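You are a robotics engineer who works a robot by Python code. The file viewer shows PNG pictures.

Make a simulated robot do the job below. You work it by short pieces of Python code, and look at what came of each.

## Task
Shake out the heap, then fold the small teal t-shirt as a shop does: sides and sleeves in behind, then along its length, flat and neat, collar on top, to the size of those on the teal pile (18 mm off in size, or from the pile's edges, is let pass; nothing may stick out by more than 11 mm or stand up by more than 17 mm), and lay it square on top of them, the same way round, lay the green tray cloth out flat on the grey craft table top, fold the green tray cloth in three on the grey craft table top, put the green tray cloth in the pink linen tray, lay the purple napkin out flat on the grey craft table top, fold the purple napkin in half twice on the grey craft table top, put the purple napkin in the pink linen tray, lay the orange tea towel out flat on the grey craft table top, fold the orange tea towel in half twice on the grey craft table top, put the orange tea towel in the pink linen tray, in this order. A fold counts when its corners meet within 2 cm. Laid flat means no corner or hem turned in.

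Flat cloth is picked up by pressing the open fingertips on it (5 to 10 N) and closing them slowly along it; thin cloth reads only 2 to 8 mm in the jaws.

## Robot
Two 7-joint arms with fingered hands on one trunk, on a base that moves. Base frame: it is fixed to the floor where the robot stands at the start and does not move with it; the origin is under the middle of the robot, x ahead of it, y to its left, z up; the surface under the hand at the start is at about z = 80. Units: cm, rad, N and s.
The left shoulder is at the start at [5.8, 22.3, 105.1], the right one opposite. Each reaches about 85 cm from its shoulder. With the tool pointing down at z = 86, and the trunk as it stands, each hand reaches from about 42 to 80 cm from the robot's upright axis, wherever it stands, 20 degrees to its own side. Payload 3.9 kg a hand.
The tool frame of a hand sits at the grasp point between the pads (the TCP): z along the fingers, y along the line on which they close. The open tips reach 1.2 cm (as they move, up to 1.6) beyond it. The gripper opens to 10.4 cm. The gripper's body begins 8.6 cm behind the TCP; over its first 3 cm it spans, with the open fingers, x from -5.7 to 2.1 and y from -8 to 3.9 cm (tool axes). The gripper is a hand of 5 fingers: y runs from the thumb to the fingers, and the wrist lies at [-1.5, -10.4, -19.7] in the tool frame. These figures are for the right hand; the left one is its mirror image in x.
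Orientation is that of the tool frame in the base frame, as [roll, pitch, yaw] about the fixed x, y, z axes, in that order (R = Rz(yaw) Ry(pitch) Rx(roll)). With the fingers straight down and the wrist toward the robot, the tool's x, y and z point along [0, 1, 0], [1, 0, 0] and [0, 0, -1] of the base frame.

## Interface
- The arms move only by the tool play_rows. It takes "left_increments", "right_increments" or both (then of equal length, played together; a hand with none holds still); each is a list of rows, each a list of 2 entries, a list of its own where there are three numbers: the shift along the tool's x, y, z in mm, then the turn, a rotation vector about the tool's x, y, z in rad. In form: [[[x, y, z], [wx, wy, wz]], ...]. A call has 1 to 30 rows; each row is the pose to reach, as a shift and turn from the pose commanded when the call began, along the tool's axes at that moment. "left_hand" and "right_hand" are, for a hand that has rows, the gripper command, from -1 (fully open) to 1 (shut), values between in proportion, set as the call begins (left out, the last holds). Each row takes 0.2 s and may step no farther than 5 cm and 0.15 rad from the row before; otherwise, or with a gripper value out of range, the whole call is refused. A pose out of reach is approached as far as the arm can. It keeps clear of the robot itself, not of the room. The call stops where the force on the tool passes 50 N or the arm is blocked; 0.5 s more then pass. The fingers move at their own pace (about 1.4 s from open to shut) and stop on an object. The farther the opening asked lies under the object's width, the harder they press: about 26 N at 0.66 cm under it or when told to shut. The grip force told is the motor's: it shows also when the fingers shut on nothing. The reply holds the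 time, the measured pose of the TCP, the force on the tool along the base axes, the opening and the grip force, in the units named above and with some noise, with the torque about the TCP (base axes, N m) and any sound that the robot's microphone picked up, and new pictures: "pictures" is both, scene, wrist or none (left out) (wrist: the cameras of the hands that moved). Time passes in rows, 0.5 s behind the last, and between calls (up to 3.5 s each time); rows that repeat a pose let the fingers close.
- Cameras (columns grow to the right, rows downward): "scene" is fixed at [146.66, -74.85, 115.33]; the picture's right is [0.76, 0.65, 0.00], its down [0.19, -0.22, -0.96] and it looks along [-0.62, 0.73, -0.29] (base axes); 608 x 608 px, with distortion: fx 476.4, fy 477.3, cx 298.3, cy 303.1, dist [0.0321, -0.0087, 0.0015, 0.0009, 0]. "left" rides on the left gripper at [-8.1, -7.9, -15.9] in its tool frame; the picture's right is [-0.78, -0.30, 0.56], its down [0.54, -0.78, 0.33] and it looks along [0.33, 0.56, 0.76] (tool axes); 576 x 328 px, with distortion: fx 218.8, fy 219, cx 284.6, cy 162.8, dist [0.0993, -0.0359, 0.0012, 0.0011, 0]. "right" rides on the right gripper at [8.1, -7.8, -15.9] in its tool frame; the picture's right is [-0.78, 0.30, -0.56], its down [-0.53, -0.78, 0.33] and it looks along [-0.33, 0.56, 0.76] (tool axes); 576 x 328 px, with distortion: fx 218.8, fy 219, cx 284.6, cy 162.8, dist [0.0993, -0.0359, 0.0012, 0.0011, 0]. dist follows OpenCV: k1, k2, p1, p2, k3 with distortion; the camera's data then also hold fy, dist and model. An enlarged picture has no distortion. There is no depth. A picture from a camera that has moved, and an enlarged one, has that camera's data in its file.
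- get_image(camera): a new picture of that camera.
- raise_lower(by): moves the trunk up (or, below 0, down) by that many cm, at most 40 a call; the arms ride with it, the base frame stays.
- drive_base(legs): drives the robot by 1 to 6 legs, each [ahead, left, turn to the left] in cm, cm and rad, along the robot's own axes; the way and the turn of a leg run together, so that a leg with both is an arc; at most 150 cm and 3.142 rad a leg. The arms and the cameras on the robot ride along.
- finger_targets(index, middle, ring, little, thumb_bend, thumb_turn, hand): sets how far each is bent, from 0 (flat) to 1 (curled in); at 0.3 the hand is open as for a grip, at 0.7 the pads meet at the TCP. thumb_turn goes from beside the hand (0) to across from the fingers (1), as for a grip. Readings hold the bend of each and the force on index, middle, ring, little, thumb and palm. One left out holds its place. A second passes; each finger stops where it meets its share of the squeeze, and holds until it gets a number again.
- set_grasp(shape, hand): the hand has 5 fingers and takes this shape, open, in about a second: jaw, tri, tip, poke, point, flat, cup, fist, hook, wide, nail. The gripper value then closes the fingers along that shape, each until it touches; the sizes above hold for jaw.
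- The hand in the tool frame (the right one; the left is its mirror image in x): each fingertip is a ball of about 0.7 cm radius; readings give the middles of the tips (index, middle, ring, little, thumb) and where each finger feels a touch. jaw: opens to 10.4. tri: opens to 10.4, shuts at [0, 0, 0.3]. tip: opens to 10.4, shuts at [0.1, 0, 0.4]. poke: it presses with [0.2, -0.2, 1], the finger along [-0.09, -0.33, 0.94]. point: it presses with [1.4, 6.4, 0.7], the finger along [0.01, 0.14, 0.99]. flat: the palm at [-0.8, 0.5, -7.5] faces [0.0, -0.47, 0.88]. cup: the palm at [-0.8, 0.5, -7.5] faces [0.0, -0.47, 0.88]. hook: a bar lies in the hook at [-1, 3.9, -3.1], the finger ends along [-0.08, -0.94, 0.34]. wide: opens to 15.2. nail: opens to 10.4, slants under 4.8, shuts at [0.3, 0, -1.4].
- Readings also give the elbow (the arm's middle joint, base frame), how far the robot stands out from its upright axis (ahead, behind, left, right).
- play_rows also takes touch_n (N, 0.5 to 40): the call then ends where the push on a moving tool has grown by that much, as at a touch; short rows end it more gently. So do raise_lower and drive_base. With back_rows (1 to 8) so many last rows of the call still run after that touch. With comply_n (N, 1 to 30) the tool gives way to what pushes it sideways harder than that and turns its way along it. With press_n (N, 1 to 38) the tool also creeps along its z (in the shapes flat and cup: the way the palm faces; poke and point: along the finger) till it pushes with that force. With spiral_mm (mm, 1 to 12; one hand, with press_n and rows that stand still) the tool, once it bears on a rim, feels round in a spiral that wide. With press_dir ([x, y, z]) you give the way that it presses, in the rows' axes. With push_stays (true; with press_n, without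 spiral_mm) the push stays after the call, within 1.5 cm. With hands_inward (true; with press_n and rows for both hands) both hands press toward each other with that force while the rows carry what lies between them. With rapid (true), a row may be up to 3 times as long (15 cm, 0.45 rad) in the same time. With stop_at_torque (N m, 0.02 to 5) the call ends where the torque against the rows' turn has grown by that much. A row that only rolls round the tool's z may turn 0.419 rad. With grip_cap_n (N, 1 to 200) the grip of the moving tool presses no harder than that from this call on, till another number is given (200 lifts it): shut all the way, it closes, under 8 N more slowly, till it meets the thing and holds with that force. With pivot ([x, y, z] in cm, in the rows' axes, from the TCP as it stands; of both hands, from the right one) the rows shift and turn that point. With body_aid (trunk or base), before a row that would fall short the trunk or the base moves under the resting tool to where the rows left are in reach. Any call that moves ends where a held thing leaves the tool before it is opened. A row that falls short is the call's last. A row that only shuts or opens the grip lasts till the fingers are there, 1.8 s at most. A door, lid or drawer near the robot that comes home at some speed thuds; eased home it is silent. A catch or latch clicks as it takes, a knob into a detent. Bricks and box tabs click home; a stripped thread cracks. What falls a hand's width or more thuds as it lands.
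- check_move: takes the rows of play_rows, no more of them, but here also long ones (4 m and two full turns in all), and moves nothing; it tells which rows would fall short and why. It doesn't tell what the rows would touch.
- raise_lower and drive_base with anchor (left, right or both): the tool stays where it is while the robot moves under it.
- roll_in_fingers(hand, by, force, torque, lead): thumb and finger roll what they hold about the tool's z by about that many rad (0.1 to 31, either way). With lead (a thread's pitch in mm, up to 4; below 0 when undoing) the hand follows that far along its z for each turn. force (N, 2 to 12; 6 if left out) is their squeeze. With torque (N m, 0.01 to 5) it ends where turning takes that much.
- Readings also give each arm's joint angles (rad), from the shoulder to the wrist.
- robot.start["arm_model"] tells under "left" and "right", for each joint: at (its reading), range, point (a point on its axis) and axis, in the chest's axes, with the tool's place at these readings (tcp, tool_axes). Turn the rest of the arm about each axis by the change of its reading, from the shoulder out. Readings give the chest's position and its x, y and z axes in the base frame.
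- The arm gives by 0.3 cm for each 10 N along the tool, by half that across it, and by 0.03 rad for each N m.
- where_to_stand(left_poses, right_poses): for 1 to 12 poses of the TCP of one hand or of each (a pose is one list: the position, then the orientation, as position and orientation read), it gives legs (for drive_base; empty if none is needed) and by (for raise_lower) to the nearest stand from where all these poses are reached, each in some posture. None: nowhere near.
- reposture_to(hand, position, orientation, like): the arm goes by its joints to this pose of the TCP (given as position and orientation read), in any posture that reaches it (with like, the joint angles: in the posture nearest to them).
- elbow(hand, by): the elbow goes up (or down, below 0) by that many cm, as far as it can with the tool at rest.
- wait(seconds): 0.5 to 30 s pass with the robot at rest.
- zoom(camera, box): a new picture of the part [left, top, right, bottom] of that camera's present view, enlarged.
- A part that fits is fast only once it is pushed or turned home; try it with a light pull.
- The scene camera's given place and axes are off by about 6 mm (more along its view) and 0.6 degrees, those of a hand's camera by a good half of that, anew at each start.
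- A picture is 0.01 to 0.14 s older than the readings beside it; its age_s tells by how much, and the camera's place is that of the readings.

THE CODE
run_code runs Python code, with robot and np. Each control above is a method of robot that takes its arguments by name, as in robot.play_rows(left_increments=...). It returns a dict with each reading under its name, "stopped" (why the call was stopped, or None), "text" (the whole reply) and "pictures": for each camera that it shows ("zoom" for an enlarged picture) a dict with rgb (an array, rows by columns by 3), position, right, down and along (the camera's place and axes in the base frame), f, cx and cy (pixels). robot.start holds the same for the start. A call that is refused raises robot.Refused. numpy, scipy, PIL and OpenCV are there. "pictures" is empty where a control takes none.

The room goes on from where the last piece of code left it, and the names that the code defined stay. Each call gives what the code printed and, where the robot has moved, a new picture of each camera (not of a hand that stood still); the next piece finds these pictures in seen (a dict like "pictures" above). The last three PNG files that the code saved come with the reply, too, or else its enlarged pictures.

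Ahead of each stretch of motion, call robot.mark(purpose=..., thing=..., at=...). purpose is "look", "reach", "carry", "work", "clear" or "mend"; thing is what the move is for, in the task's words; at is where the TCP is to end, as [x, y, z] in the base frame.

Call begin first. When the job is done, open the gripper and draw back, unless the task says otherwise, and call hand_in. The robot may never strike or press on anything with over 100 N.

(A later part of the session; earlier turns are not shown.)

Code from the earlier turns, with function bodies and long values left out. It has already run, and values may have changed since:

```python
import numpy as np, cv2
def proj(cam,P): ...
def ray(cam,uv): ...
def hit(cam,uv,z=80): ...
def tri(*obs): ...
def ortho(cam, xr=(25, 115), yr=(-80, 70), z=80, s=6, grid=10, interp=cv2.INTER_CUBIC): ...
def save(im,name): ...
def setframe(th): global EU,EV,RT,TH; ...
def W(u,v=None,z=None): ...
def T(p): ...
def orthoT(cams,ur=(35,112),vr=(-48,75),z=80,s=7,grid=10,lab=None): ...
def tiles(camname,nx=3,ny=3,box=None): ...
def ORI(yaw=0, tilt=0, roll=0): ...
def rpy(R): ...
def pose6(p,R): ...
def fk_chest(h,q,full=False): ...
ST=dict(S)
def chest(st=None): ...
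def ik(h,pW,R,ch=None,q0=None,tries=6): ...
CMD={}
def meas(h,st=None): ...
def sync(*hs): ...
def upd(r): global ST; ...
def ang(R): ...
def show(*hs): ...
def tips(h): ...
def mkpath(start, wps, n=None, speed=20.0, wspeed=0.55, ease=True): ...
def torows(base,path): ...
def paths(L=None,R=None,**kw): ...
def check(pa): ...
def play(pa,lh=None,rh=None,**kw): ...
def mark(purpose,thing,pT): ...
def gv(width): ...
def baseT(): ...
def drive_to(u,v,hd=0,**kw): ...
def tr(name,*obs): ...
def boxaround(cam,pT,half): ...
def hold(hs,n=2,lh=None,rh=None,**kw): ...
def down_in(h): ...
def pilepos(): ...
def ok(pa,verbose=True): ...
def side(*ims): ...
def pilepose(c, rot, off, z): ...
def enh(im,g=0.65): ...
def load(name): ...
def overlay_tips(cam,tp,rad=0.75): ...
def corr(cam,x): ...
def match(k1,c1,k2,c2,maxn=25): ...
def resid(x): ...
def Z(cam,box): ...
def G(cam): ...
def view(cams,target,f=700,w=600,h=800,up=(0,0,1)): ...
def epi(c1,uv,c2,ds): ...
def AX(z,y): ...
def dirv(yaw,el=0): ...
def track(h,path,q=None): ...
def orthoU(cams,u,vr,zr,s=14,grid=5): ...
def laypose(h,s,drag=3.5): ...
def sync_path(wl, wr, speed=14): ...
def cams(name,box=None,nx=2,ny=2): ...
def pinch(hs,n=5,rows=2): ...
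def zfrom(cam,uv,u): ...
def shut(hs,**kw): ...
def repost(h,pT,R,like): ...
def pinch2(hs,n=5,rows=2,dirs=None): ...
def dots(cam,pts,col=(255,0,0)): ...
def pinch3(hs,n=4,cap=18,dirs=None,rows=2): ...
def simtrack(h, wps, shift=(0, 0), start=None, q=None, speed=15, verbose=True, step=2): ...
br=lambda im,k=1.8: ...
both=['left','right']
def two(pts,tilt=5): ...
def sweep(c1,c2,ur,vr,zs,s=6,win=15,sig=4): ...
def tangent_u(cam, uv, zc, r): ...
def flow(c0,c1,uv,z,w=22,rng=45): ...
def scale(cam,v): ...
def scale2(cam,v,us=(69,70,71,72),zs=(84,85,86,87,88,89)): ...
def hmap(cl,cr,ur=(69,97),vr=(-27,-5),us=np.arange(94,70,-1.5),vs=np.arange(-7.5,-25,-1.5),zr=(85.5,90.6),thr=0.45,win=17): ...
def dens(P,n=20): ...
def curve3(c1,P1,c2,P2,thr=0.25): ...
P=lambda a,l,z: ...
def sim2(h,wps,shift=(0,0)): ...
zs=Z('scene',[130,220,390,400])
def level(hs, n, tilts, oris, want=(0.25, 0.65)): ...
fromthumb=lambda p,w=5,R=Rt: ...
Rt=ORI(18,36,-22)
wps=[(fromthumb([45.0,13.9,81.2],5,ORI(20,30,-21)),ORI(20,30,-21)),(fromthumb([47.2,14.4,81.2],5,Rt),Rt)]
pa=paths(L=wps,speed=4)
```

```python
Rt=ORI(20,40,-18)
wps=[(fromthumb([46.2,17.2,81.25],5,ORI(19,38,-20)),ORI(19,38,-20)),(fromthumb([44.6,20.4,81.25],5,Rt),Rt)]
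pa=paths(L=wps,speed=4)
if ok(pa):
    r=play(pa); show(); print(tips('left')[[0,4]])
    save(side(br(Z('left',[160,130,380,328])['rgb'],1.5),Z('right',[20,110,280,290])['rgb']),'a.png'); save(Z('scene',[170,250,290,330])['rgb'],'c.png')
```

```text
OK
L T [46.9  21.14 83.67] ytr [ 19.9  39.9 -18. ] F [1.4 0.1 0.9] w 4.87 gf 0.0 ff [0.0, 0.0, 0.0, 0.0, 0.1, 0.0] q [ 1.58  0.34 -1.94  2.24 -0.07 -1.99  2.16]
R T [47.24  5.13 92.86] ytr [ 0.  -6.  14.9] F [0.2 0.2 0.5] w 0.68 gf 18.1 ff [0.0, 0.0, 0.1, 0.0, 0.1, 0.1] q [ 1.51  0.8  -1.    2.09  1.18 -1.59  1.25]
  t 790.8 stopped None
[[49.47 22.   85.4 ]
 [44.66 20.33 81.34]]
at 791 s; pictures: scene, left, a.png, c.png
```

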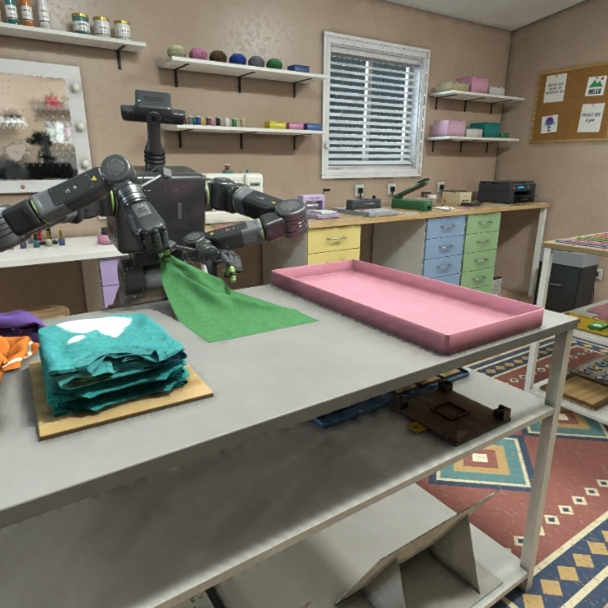

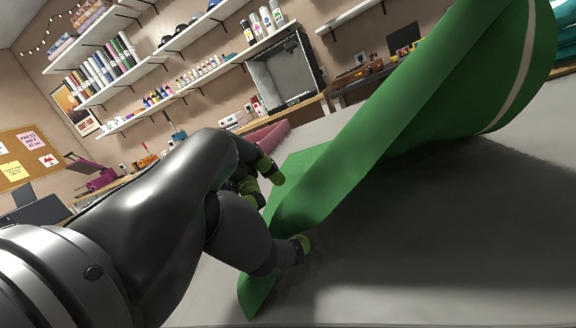

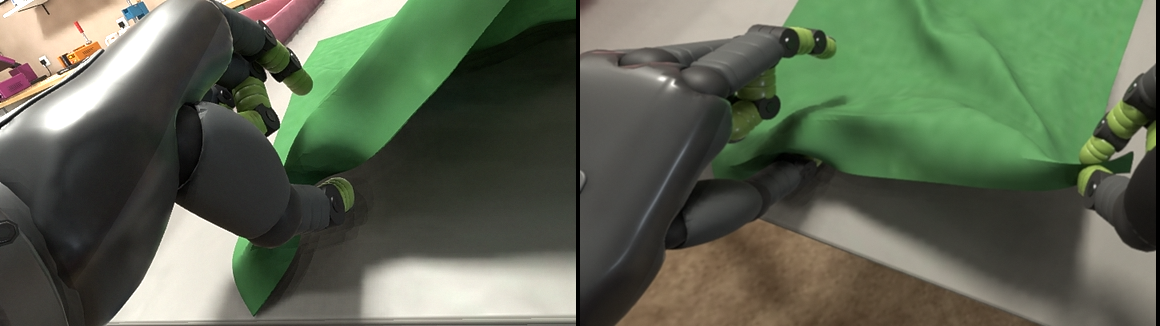

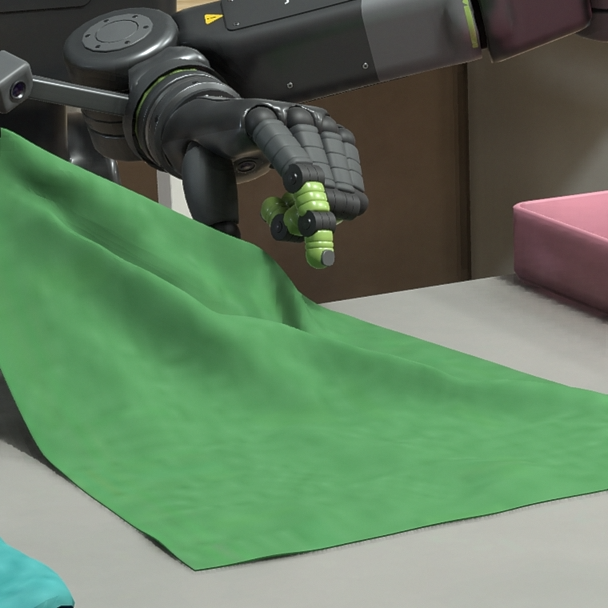

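```python
zl=Z('left',[160,130,380,328])
for uv in [(253,315),(233,265),(297,240),(285,170),(297,110)]: print(uv,np.round(T(hit(zl,uv,80.3)),1))
for o in [(20,40,-18),(10,40,-18),(10,36,-25),(5,36,-18),(12,32,-20)]:
    R_=ORI(*o); print(o,*sim2('left',[(fromthumb([43.6,22.6,81.3],5,R_),R_)]))
```

```text
(253, 315) [39.8 23.5 80.3]
(233, 265) [42.1 25.9 80.3]
(297, 240) [43.3 22.7 80.3]
(285, 170) [48.8 25.6 80.3]
(297, 110) [56.8 27.6 80.3]
(20, 40, -18) 0.0 [ 1.52  0.43 -1.91  2.3  -0.15 -1.99  2.1 ] [ 1.52  0.43 -1.91  2.3  -0.15 -1.99  2.1 ] [ 1.52  0.43 -1.91  2.3  -0.15 -1.99  2.1 ] [34. 52. 97.]
(10, 40, -18) 0.0 [ 1.61  0.43 -2.05  2.3  -0.17 -1.89  2.17] [ 1.65  0.51 -2.    2.35 -0.12 -1.77  2.17] [ 1.65  0.51 -2.05  2.35 -0.17 -1.77  2.17] [ 33.  55. 101.]
(10, 36, -25) 0.0 [ 1.59  0.4  -2.04  2.27 -0.2  -1.91  2.18] [ 1.65  0.62 -1.96  2.37 -0.09 -1.58  2.24] [ 1.65  0.62 -2.04  2.37 -0.2  -1.58  2.24] [ 32.  58. 101.]
(5, 36, -18) 0.0 [ 1.61  0.42 -2.03  2.29 -0.12 -1.87  2.15] [ 1.68  0.59 -1.97  2.36 -0.08 -1.59  2.16] [ 1.68  0.59 -2.03  2.36 -0.12 -1.59  2.15] [ 32.  57. 102.]
(12, 32, -20) 0.0 [ 1.6   0.42 -1.94  2.28 -0.05 -1.89  2.17] [ 1.64  0.57 -1.94  2.35 -0.02 -1.67  2.17] [ 1.64  0.57 -1.94  2.35 -0.02 -1.67  2.17] [ 33.  56. 101.]
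at 791 s; pictures: 1535_zoom.png
```

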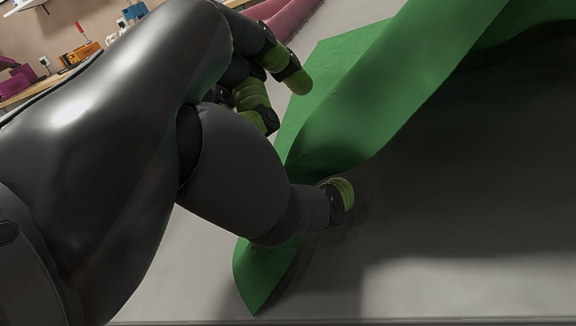

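```python
Rt=ORI(15,40,-18)
pa=paths(L=[(fromthumb([43.3,22.9,81.3],5,Rt),Rt)],speed=3)
if ok(pa):
    r=play(pa); show(); print(tips('left')[[0,4]])
    save(side(br(Z('left',[160,130,380,328])['rgb'],1.5),Z('right',[0,110,260,290])['rgb']),'a.png'); save(Z('scene',[190,250,290,330])['rgb'],'c.png')
```

```text
OK
L T [45.45 23.61 83.61] ytr [ 14.9  40.1 -18. ] F [ 0.4 -0.5  0.1] w 4.87 gf 0.0 ff [0.1, 0.1, 0.1, 0.0, 0.1, 0.1] q [ 1.62  0.46 -2.03  2.35 -0.14 -1.9   2.18]
R T [47.24  5.15 92.86] ytr [ 0.  -6.  14.9] F [ 0.  -0.5 -1. ] w 0.68 gf 17.9 ff [0.0, 0.0, 0.0, 0.0, 0.1, 0.0] q [ 1.51  0.8  -1.    2.09  1.18 -1.59  1.25]
  t 792.3 stopped None
[[48.08 24.24 85.35]
 [43.16 23.   81.27]]
at 793 s; pictures: scene, left, a.png, c.png
```

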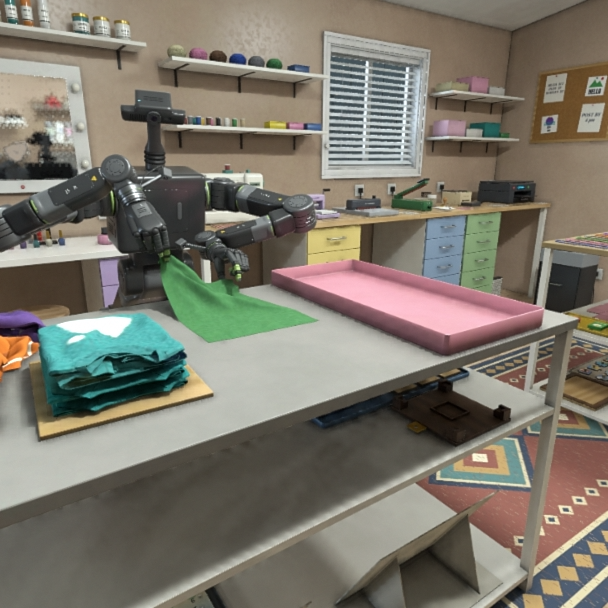

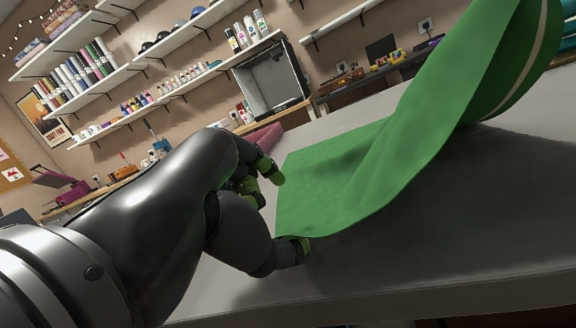

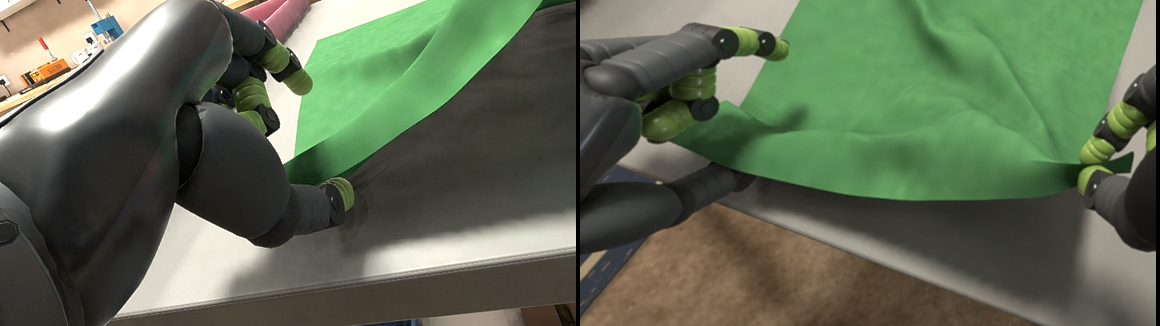

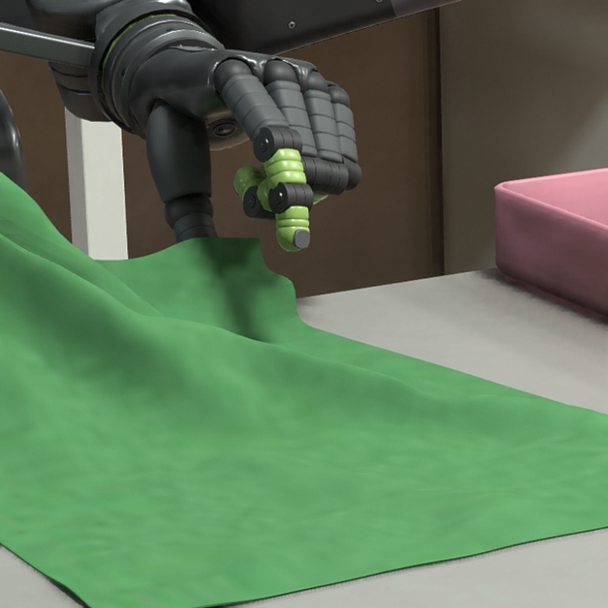

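```python
p=T(CMD['left'][0]); yT=T(Rt[:,1])
pa=paths(L=[(p-1.5*yT+[0,0,0.1],Rt)],n=4)
r=play(pa,lh=1,grip_cap_n=13)
for i in range(3):
    if ST['left_gripper_force']>8: break
    hold(['left'],1)
show(); print(tips('left')[[0,4]])
save(side(br(Z('left',[220,140,360,280])['rgb'],1.5),Z('right',[0,110,260,290])['rgb']),'a.png'); save(Z('scene',[190,250,290,330])['rgb'],'c.png')
```

```text
L T [44.48 23.2  82.81] ytr [ 15.   40.  -17.8] F [-0.7 -0.5  0.4] w 0.02 gf 13.3 ff [0.0, 0.1, 0.1, 0.1, 0.0, 0.0] q [ 1.58  0.44 -2.04  2.35 -0.17 -1.94  2.18]
R T [47.25  5.13 92.85] ytr [ 0.  -6.  14.9] F [0.3 0.7 0.3] w 0.68 gf 17.9 ff [0.0, 0.1, 0.1, 0.0, 0.1, 0.0] q [ 1.51  0.8  -1.    2.09  1.18 -1.59  1.25]
  t 795.7 stopped None
[[44.99 23.07 82.79]
 [44.03 22.91 81.96]]
at 796 s; pictures: scene, left, a.png, c.png
```

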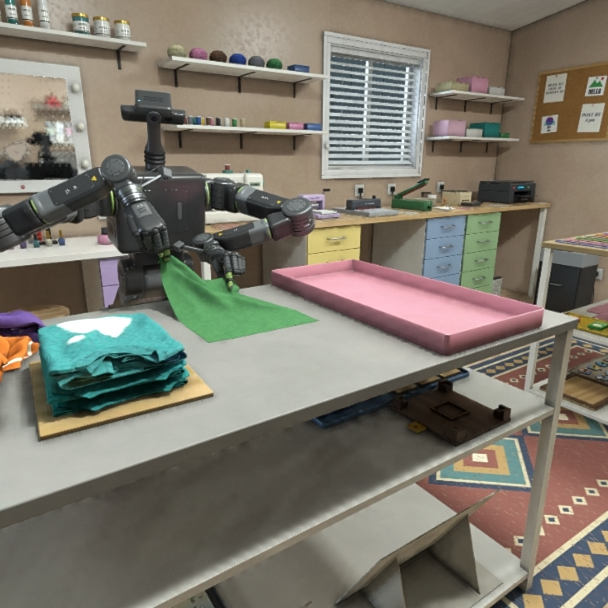

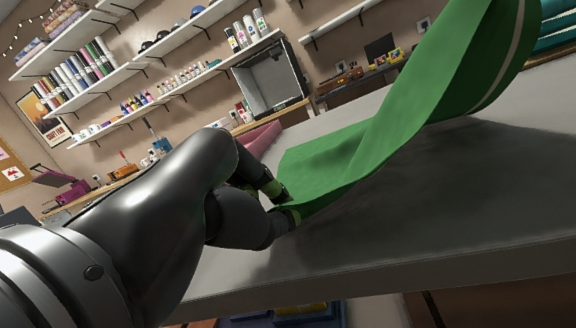

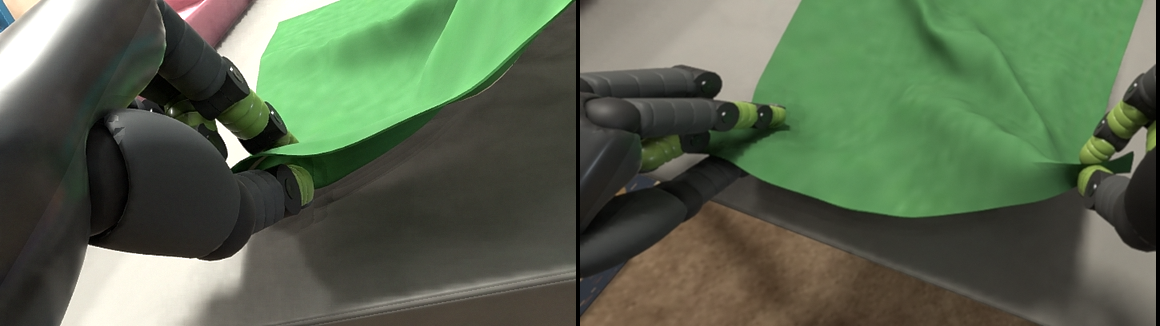

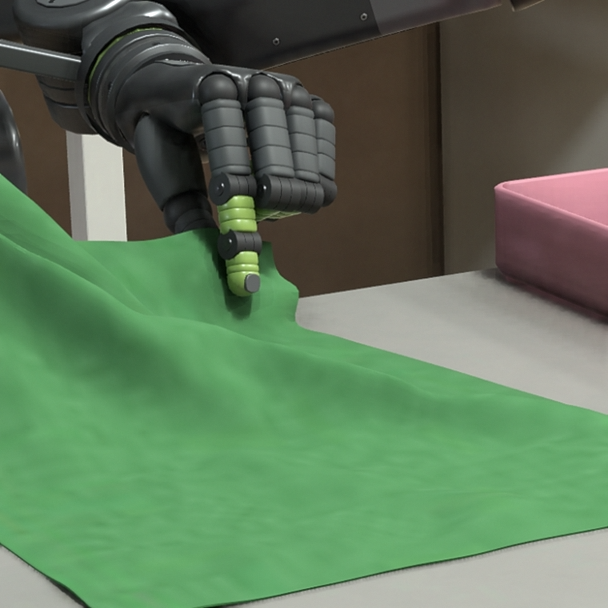

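```python
wl=[([43.8,25.3,84.5],ORI(7,25,-12)),([41.0,26.9,84.5],ORI(0,8,-6))]
wr=[([44.5,4.8,88],ORI(0,0,10)),([41.0,4.7,84.5],ORI(0,5,6))]
pa=sync_path(wl,wr,speed=8)
if ok(pa):
    mark('work','green tray cloth',wl[-1][0]); r=play(pa); show()
    cl=[G('left')]+tiles('left',2,1,[220,0,576,260]); cr=[G('right')]+tiles('right',2,1,[0,0,360,260])
    save(side(br(orthoT(cl,(36,84),(-3,38),80.2,s=12,grid=5),1.2),orthoT(cr,(36,84),(-3,38),80.2,s=12,grid=5)),'b.png'); save(Z('scene',[145,250,335,360])['rgb'],'c.png')
    save(side(br(Z('left',[220,140,360,280])['rgb'],1.3),Z('right',[210,140,350,280])['rgb']),'a.png')
```

```text
OK
L T [41.17 26.85 84.63] ytr [-0.2  8.1 -6.1] F [-0.3  0.1  0.6] w 0.02 gf 13.5 ff [0.1, 0.1, 0.0, 0.0, 0.0, 0.0] q [ 1.85  0.73 -1.78  2.44  0.72 -1.47  1.83]
R T [41.11  4.74 84.42] ytr [-0.1  4.6  6. ] F [-0.3  0.2 -0.5] w 0.68 gf 18.0 ff [0.0, 0.0, 0.0, 0.1, 0.0, 0.0] q [ 1.34  0.86 -1.21  2.45  0.72 -1.63  1.45]
  t 802.8 stopped None
at 803 s; pictures: scene, right, left, b.png, c.png, a.png
```

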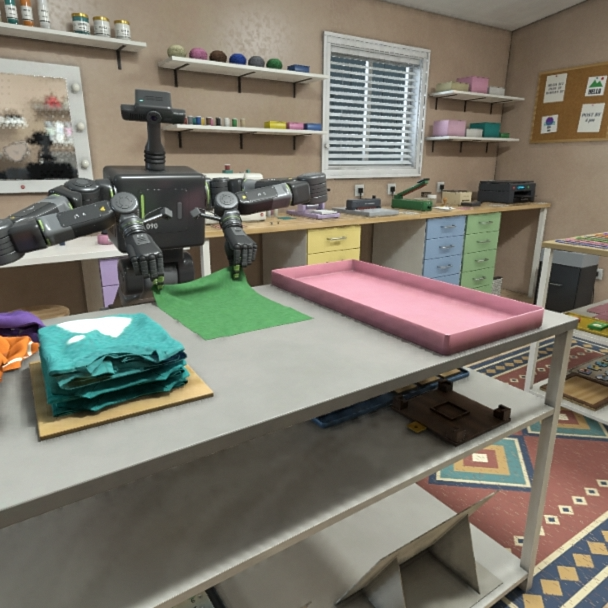

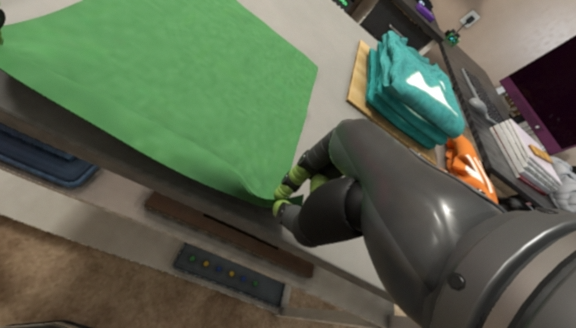

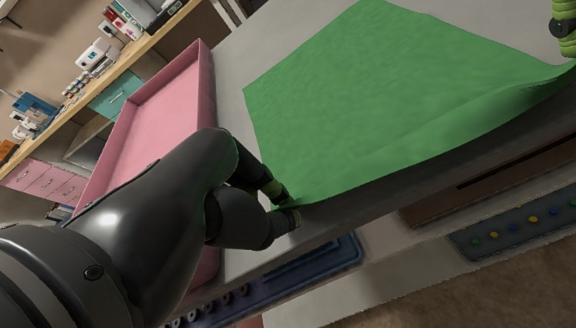

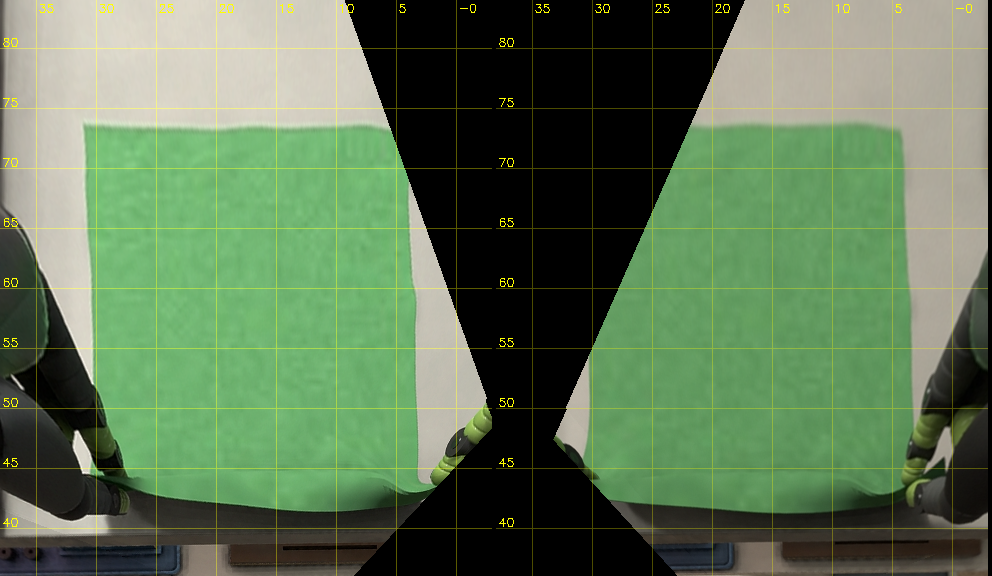

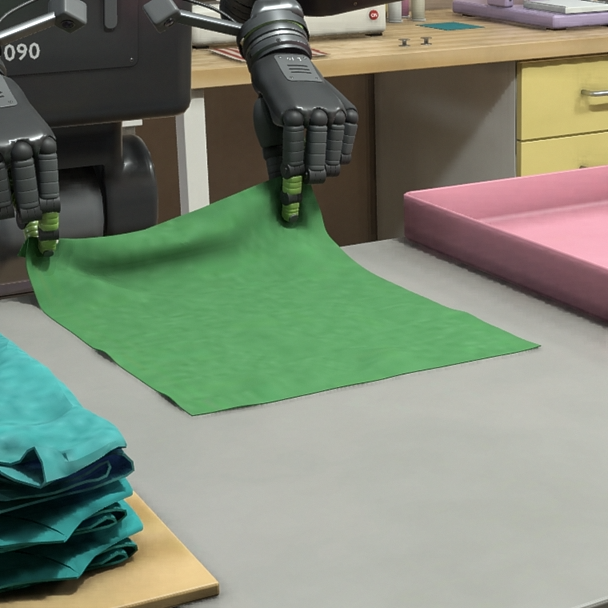

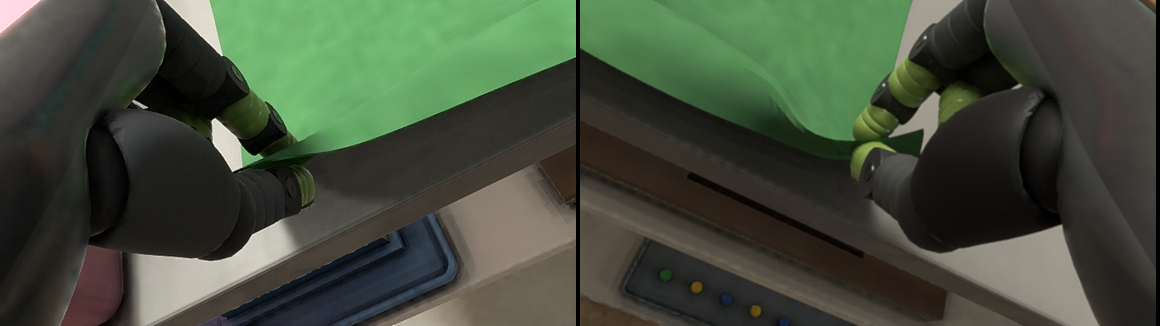

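```python
pts=[(44,87,-2,0.1),(49,88,-12,0.3),(54,86,-23,0.5),(57.5,83.2,-30,0.65)]
wl=[([u,26.85+d,z],ORI(0,t,-6)) for u,z,t,d in pts]; wr=[([u,4.7+d,z],ORI(0,t,6)) for u,z,t,d in pts]
pa=sync_path(wl,wr,speed=10)
def look(ur=(40,80),vr=(-3,38),z=80.3,s=12,sbox=[145,250,335,360]):
    global cl,cr,zs
    cl=[G('left')]+tiles('left',2,1,[220,0,576,328]); cr=[G('right')]+tiles('right',2,1,[0,0,360,328])
    zs=Z('scene',sbox)
    save(side(br(orthoT(cl,ur,vr,z,s=s,grid=5),1.2),orthoT(cr,ur,vr,z,s=s,grid=5)),'b.png'); save(zs['rgb'],'c.png')
    save(side(br(Z('left',[200,120,380,300])['rgb'],1.3),Z('right',[190,120,370,300])['rgb']),'a.png')
if ok(pa):
    mark('work','green tray cloth',wl[-1][0]); r=play(pa); show(); look()
```

```text
OK
L T [57.61 27.6  83.19] ytr [ -0.4 -29.7  -6.2] F [ 0.4 -0.9 -0.3] w 0.02 gf 12.9 ff [0.1, 0.0, 0.0, 0.0, 0.0, 0.0] q [ 1.79  0.4  -1.64  1.19  1.6  -1.39  0.84]
R T [57.67  5.35 83.17] ytr [  0.1 -29.9   6.1] F [-0.3  0.2  0.3] w 0.68 gf 18.3 ff [0.0, 0.1, 0.0, 0.0, 0.1, 0.0] q [ 1.54  0.42 -1.16  1.22  1.25 -1.65  0.77]
  t 805.6 stopped None
at 807 s; pictures: scene, right, left, b.png, c.png, a.png
```

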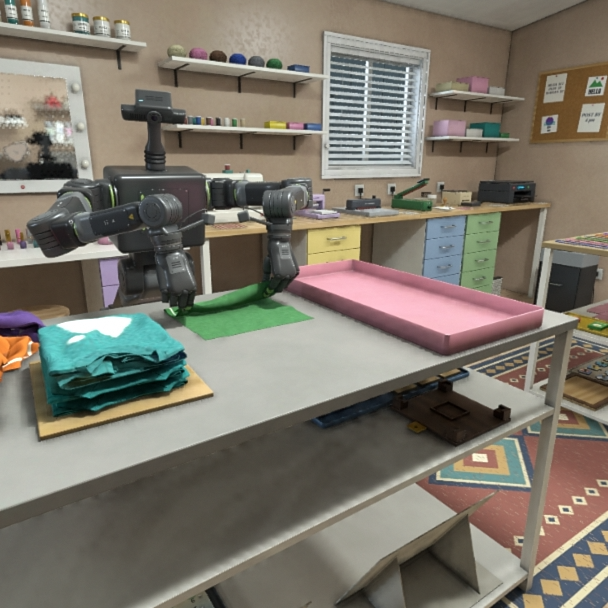

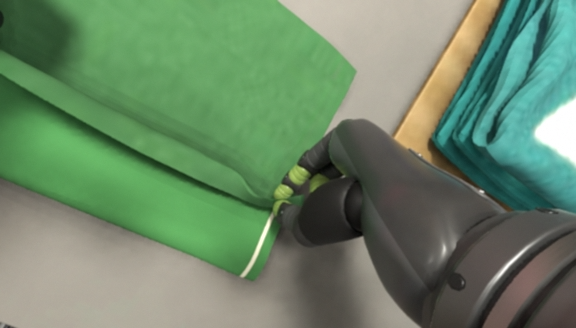

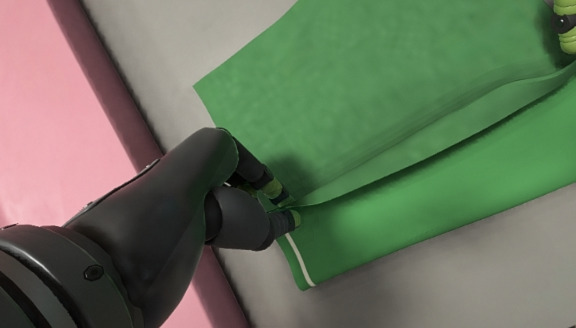

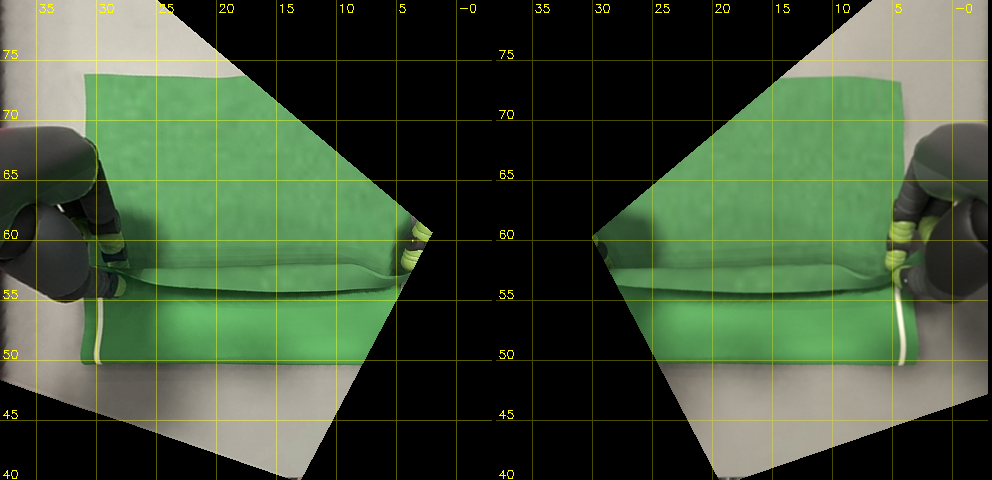

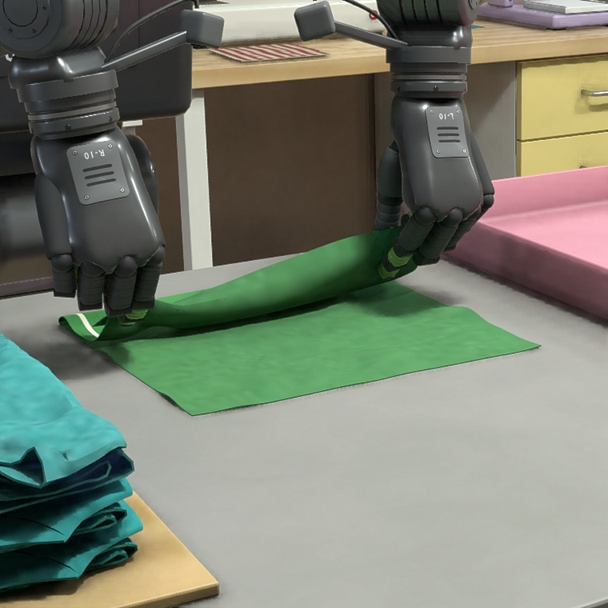

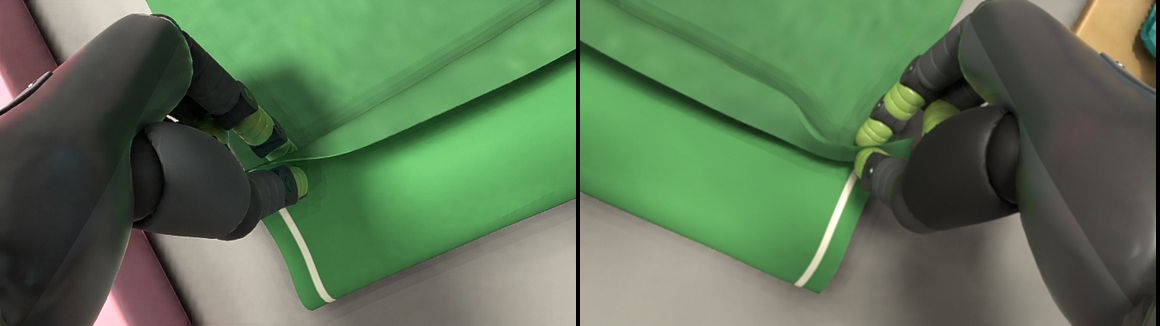

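```python
pa=paths(L=[([58.0,27.4,82.6],ORI(0,-36,-6))],R=[([58.0,5.5,82.9],ORI(0,-33,6))],speed=3)
r=play(pa); show()
mark('clear','green tray cloth',[59.5,5.5,85])
r=hold(['right'],1,rh=gv(4.5)); 
look(); show('right')
```

```text
L T [58.02 27.36 82.51] ytr [ -0.2 -35.9  -6.1] F [ 0.5 -0.2  0.1] w 0.02 gf 13.3 ff [0.0, 0.0, 0.0, 0.1, 0.0, 0.1] q [ 1.77  0.32 -1.62  1.    1.66 -1.48  0.74]
R T [58.2   5.34 82.91] ytr [ -0.1 -32.9   5.8] F [-0.3  0.5  0.4] w 0.68 gf 18.1 ff [0.0, 0.0, 0.0, 0.1, 0.0, 0.1] q [ 1.55  0.38 -1.17  1.11  1.27 -1.67  0.73]
  t 807.6 stopped None
R T [58.03  5.35 82.84] ytr [ -0.1 -32.9   5.8] F [-0.7 -0.1 -0.3] w 4.67 gf 0.1 ff [0.0, 0.1, 0.0, 0.0, 0.0, 0.0] q [ 1.55  0.38 -1.17  1.11  1.27 -1.67  0.73]
  t 809.5 stopped None
at 810 s; pictures: scene, right, left, b.png, c.png, a.png
```

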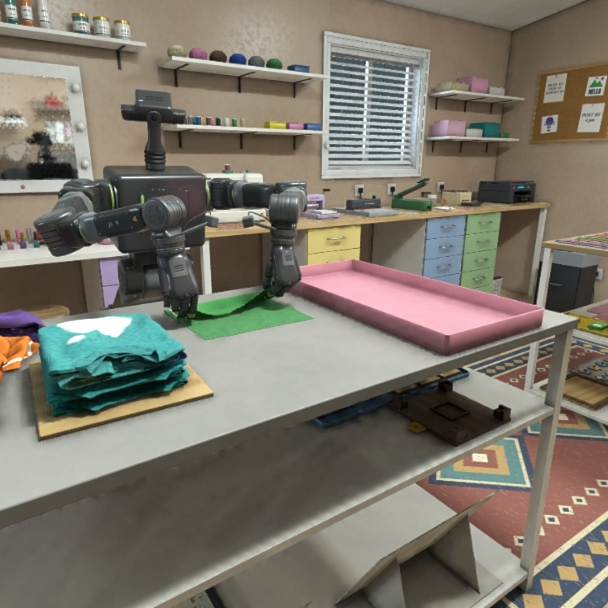

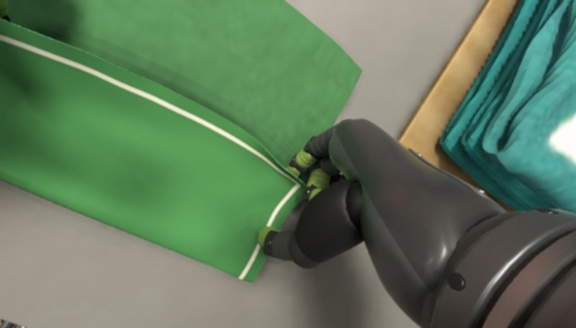

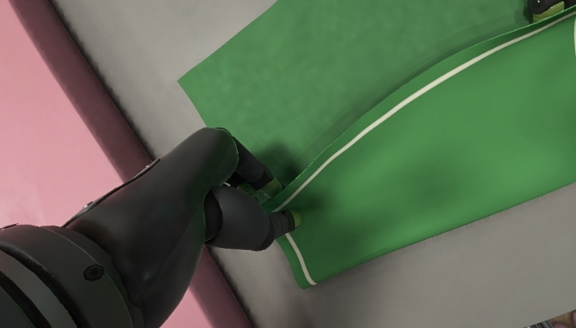

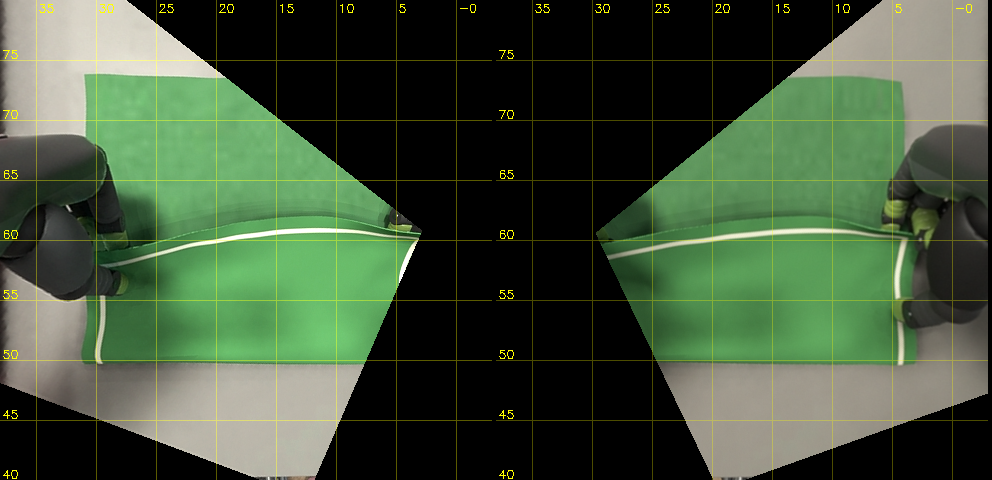

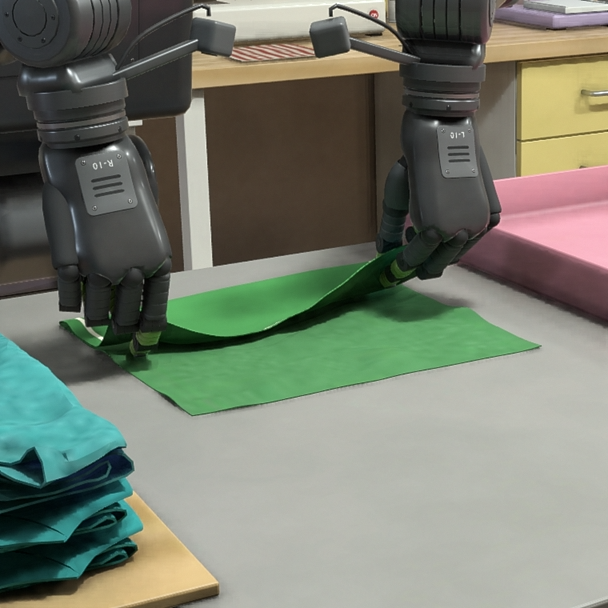

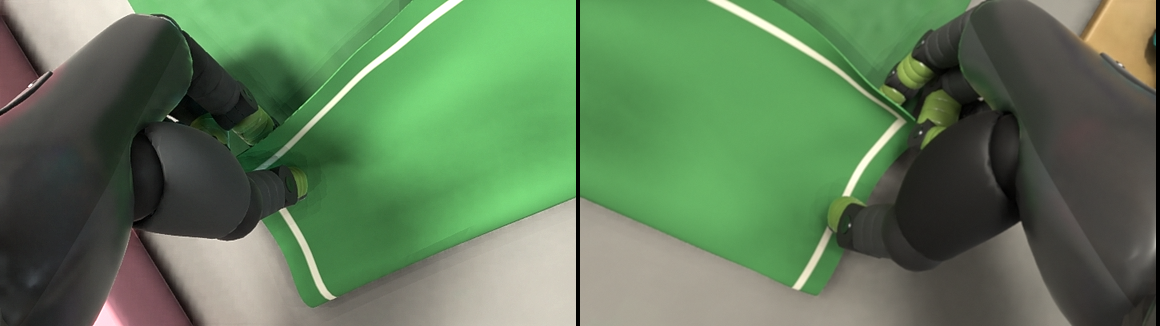

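```python
mark('work','green tray cloth',[56.2,5.4,83])
r=hold(['right'],1,rh=1,grip_cap_n=13)
for i in range(3):
    if ST['right_gripper_force']>8: break
    hold(['right'],1)
show('right')
pa=sync_path([([56.6,27.3,84.2],ORI(0,-34,-6)),([56.2,27.3,82.6],ORI(0,-36,-6))],[([57.0,5.4,84.4],ORI(0,-33,6)),([56.8,5.4,82.7],ORI(0,-36,6))],speed=4)
r=play(pa); show(); look()
```

```text
R T [58.04  5.33 82.84] ytr [ -0.1 -32.9   5.8] F [ 0.1  1.3 -0.2] w 0.01 gf 13.2 ff [0.0, 0.0, 0.1, 0.0, 0.0, 0.0] q [ 1.55  0.38 -1.16  1.11  1.27 -1.67  0.73]
  t 812.6 stopped None
L T [56.24 27.13 82.51] ytr [  0.1 -36.2  -6. ] F [ 0.4 -0.7 -0.4] w 0.02 gf 13.9 ff [0.0, 0.1, 0.1, 0.0, 0.1, 0.0] q [ 1.78  0.37 -1.64  1.13  1.67 -1.46  0.81]
R T [56.92  5.47 82.57] ytr [  0.  -36.1   6.2] F [-0.3  0.5  0.2] w 0.01 gf 12.3 ff [0.0, 0.0, 0.0, 0.1, 0.0, 0.1] q [ 1.54  0.38 -1.16  1.11  1.3  -1.71  0.73]
  t 814.5 stopped None
at 816 s; pictures: scene, right, left, b.png, c.png, a.png
```

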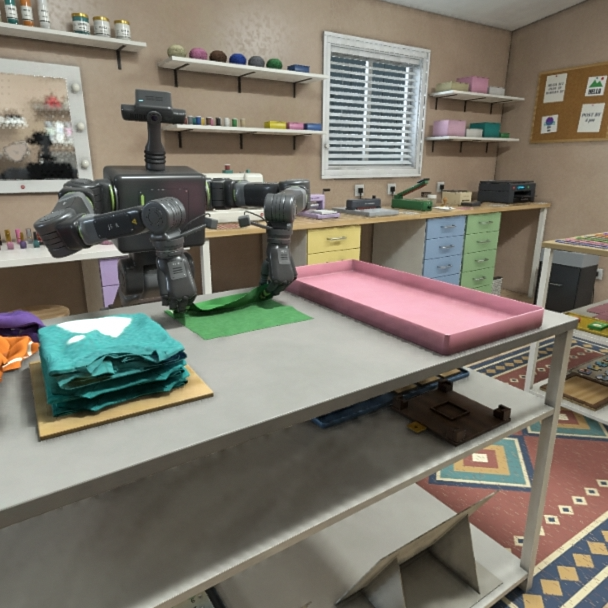

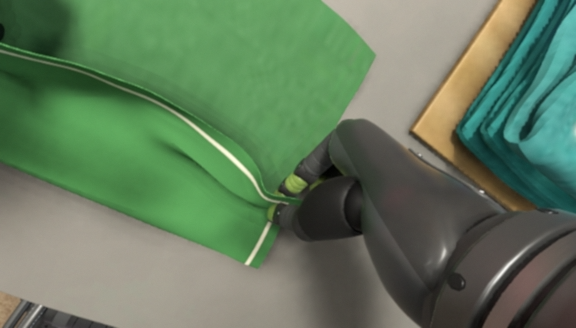

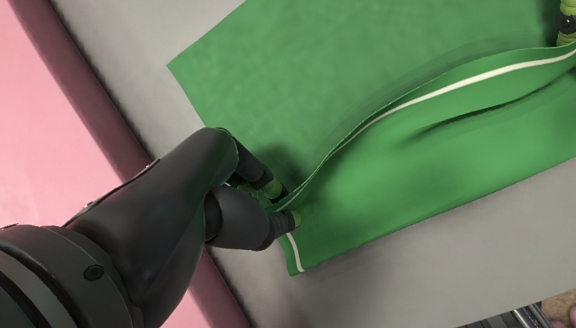

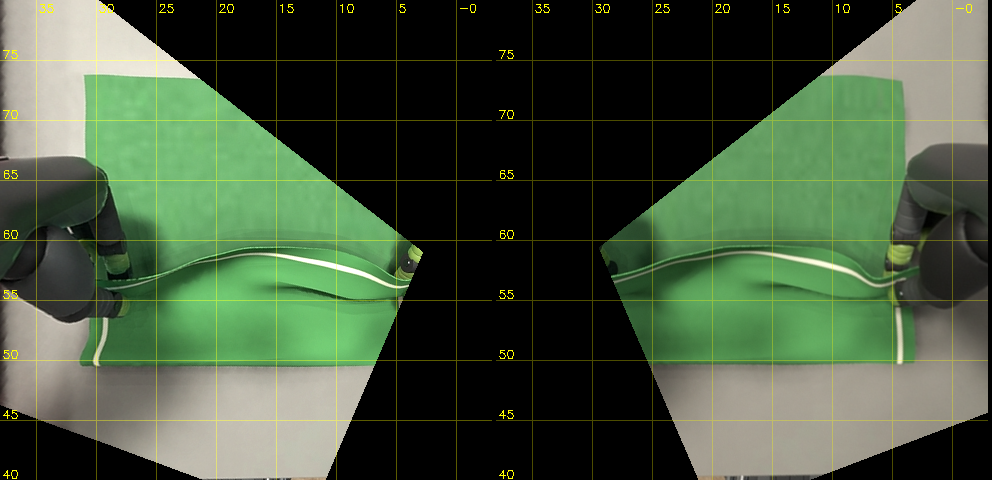

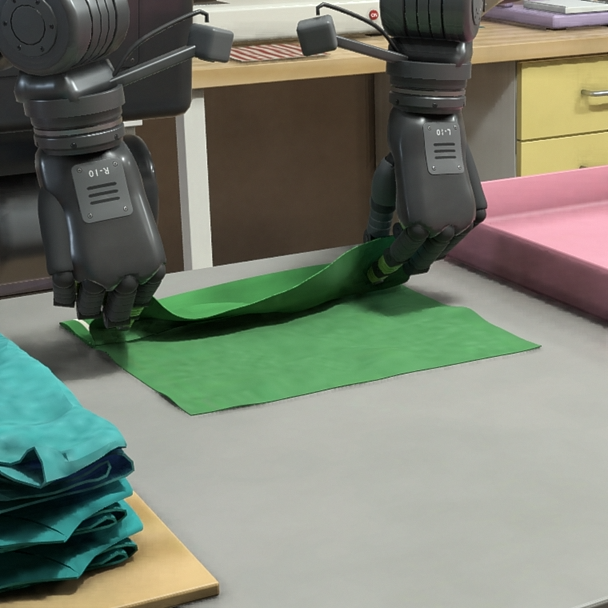

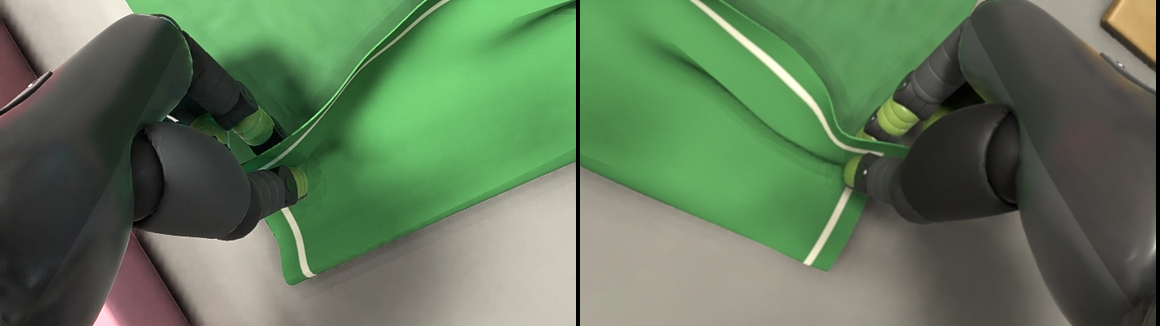

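```python
pts=[(53,86,-26),(47.3,87.2,-12)]
pa=sync_path([([u,27.2,z],ORI(0,t,-6)) for u,z,t in pts],[([u+0.2,5.2,z],ORI(0,t,6)) for u,z,t in pts],speed=10)
r=play(pa)
pts=[(51.5,86.3,-24),(54.7,84.2,-32),(56.0,82.6,-36)]
pa=sync_path([([u,27.3,z],ORI(0,t,-6)) for u,z,t in pts],[([u+0.2,5.3,z],ORI(0,t,6)) for u,z,t in pts],speed=9)
r=play(pa); show(); look()
```

```text
L T [56.16 27.14 82.68] ytr [ -0.4 -36.3  -6.1] F [-0.1 -0.6 -1. ] w 0.02 gf 13.0 ff [0.0, 0.1, 0.1, 0.1, 0.1, 0.0] q [ 1.78  0.37 -1.64  1.13  1.68 -1.46  0.81]
R T [56.34  5.28 82.66] ytr [  0.1 -35.9   6.1] F [-0.4  0.8 -0.5] w 0.01 gf 13.1 ff [0.0, 0.1, 0.0, 0.0, 0.1, 0.1] q [ 1.53  0.4  -1.16  1.16  1.3  -1.71  0.76]
  t 823.6 stopped None
at 825 s; pictures: scene, right, b.png, c.png, a.png
```

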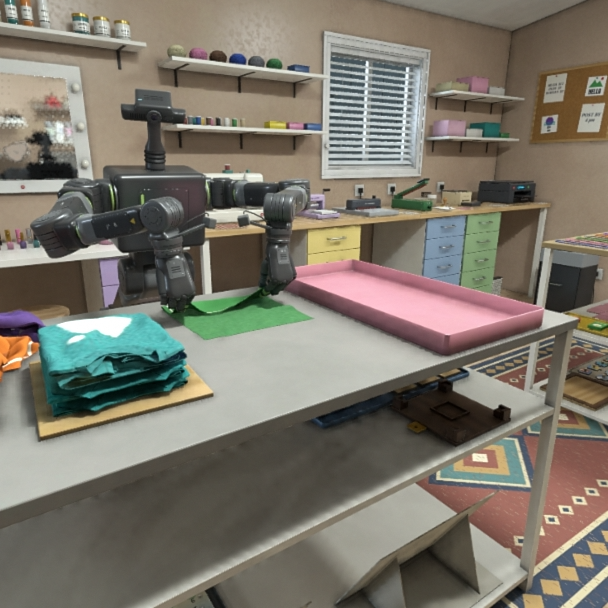

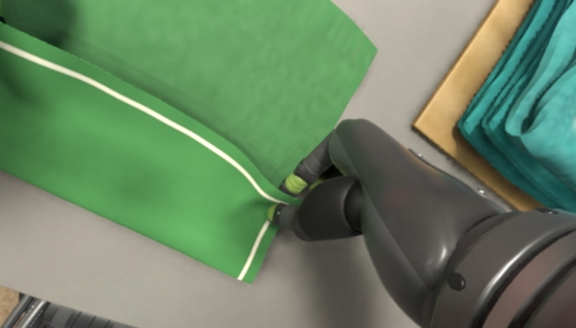

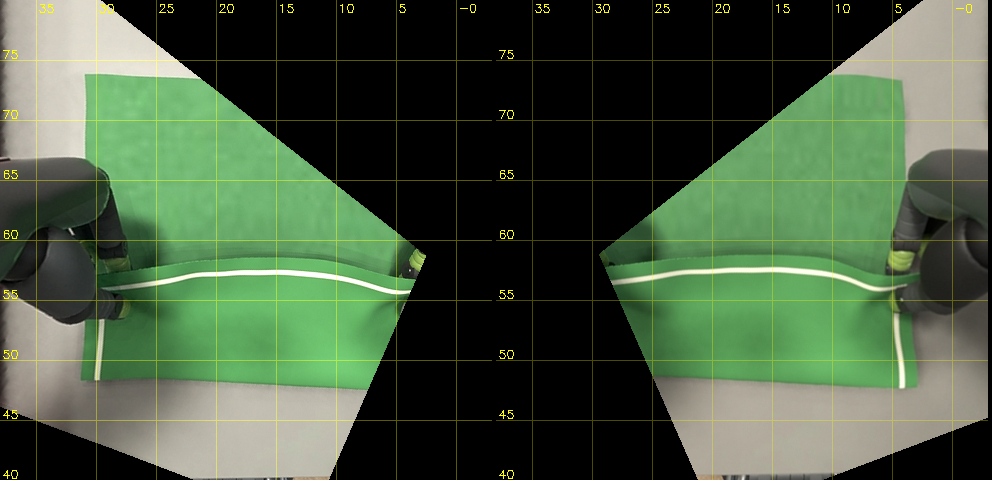

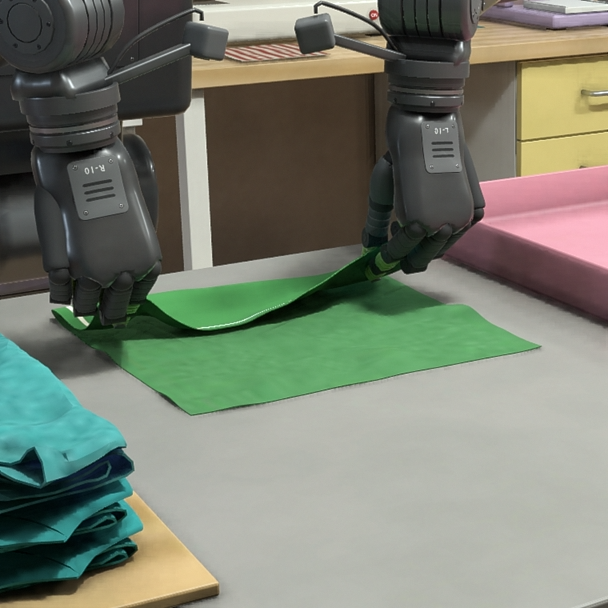

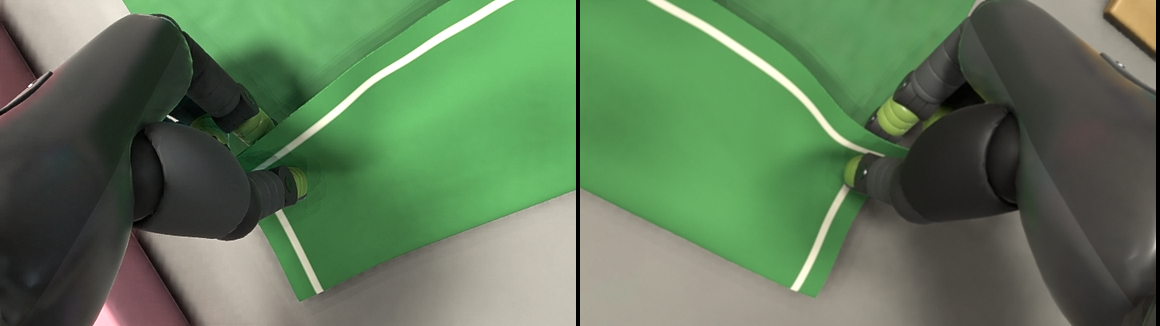

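```python
pa=sync_path([([56.9,27.3,82.5],ORI(0,-36,-6))],[([57.5,5.3,82.5],ORI(0,-36,6))],speed=3)
r=play(pa)
mark('clear','green tray cloth',[61.5,27.3,86])
hold(both,1,lh=gv(3),rh=gv(3))
pa=sync_path([([59.5,27.5,83.2],ORI(0,-32,-6)),([62,27.8,85],ORI(0,-22,-6)),([66,28.5,88],ORI(0,-5,-6))],[([60,5.4,83.2],ORI(0,-32,6)),([62.3,5.6,85],ORI(0,-22,6)),([66,6,88],ORI(0,-5,6))],speed=9)
if ok(pa):
    r=play(pa); show(); look()
```

```text
OK
L T [66.11 28.63 87.89] ytr [-0.  -5.  -6.3] F [-0.7  0.6 -0.5] w 3.23 gf 0.1 ff [0.1, 0.1, 0.1, 0.0, 0.0, 0.0] q [ 1.88  0.44 -1.68  1.25  1.34 -1.11  0.92]
R T [66.15  5.99 88.04] ytr [ 0.1 -5.   5.9] F [ 0.2 -0.  -0.3] w 3.08 gf 0.1 ff [0.0, 0.1, 0.0, 0.0, 0.0, 0.0] q [ 1.6   0.43 -1.19  1.26  1.02 -1.36  0.8 ]
  t 833.3 stopped None
at 833 s; pictures: scene, right, left, b.png, c.png, a.png
```

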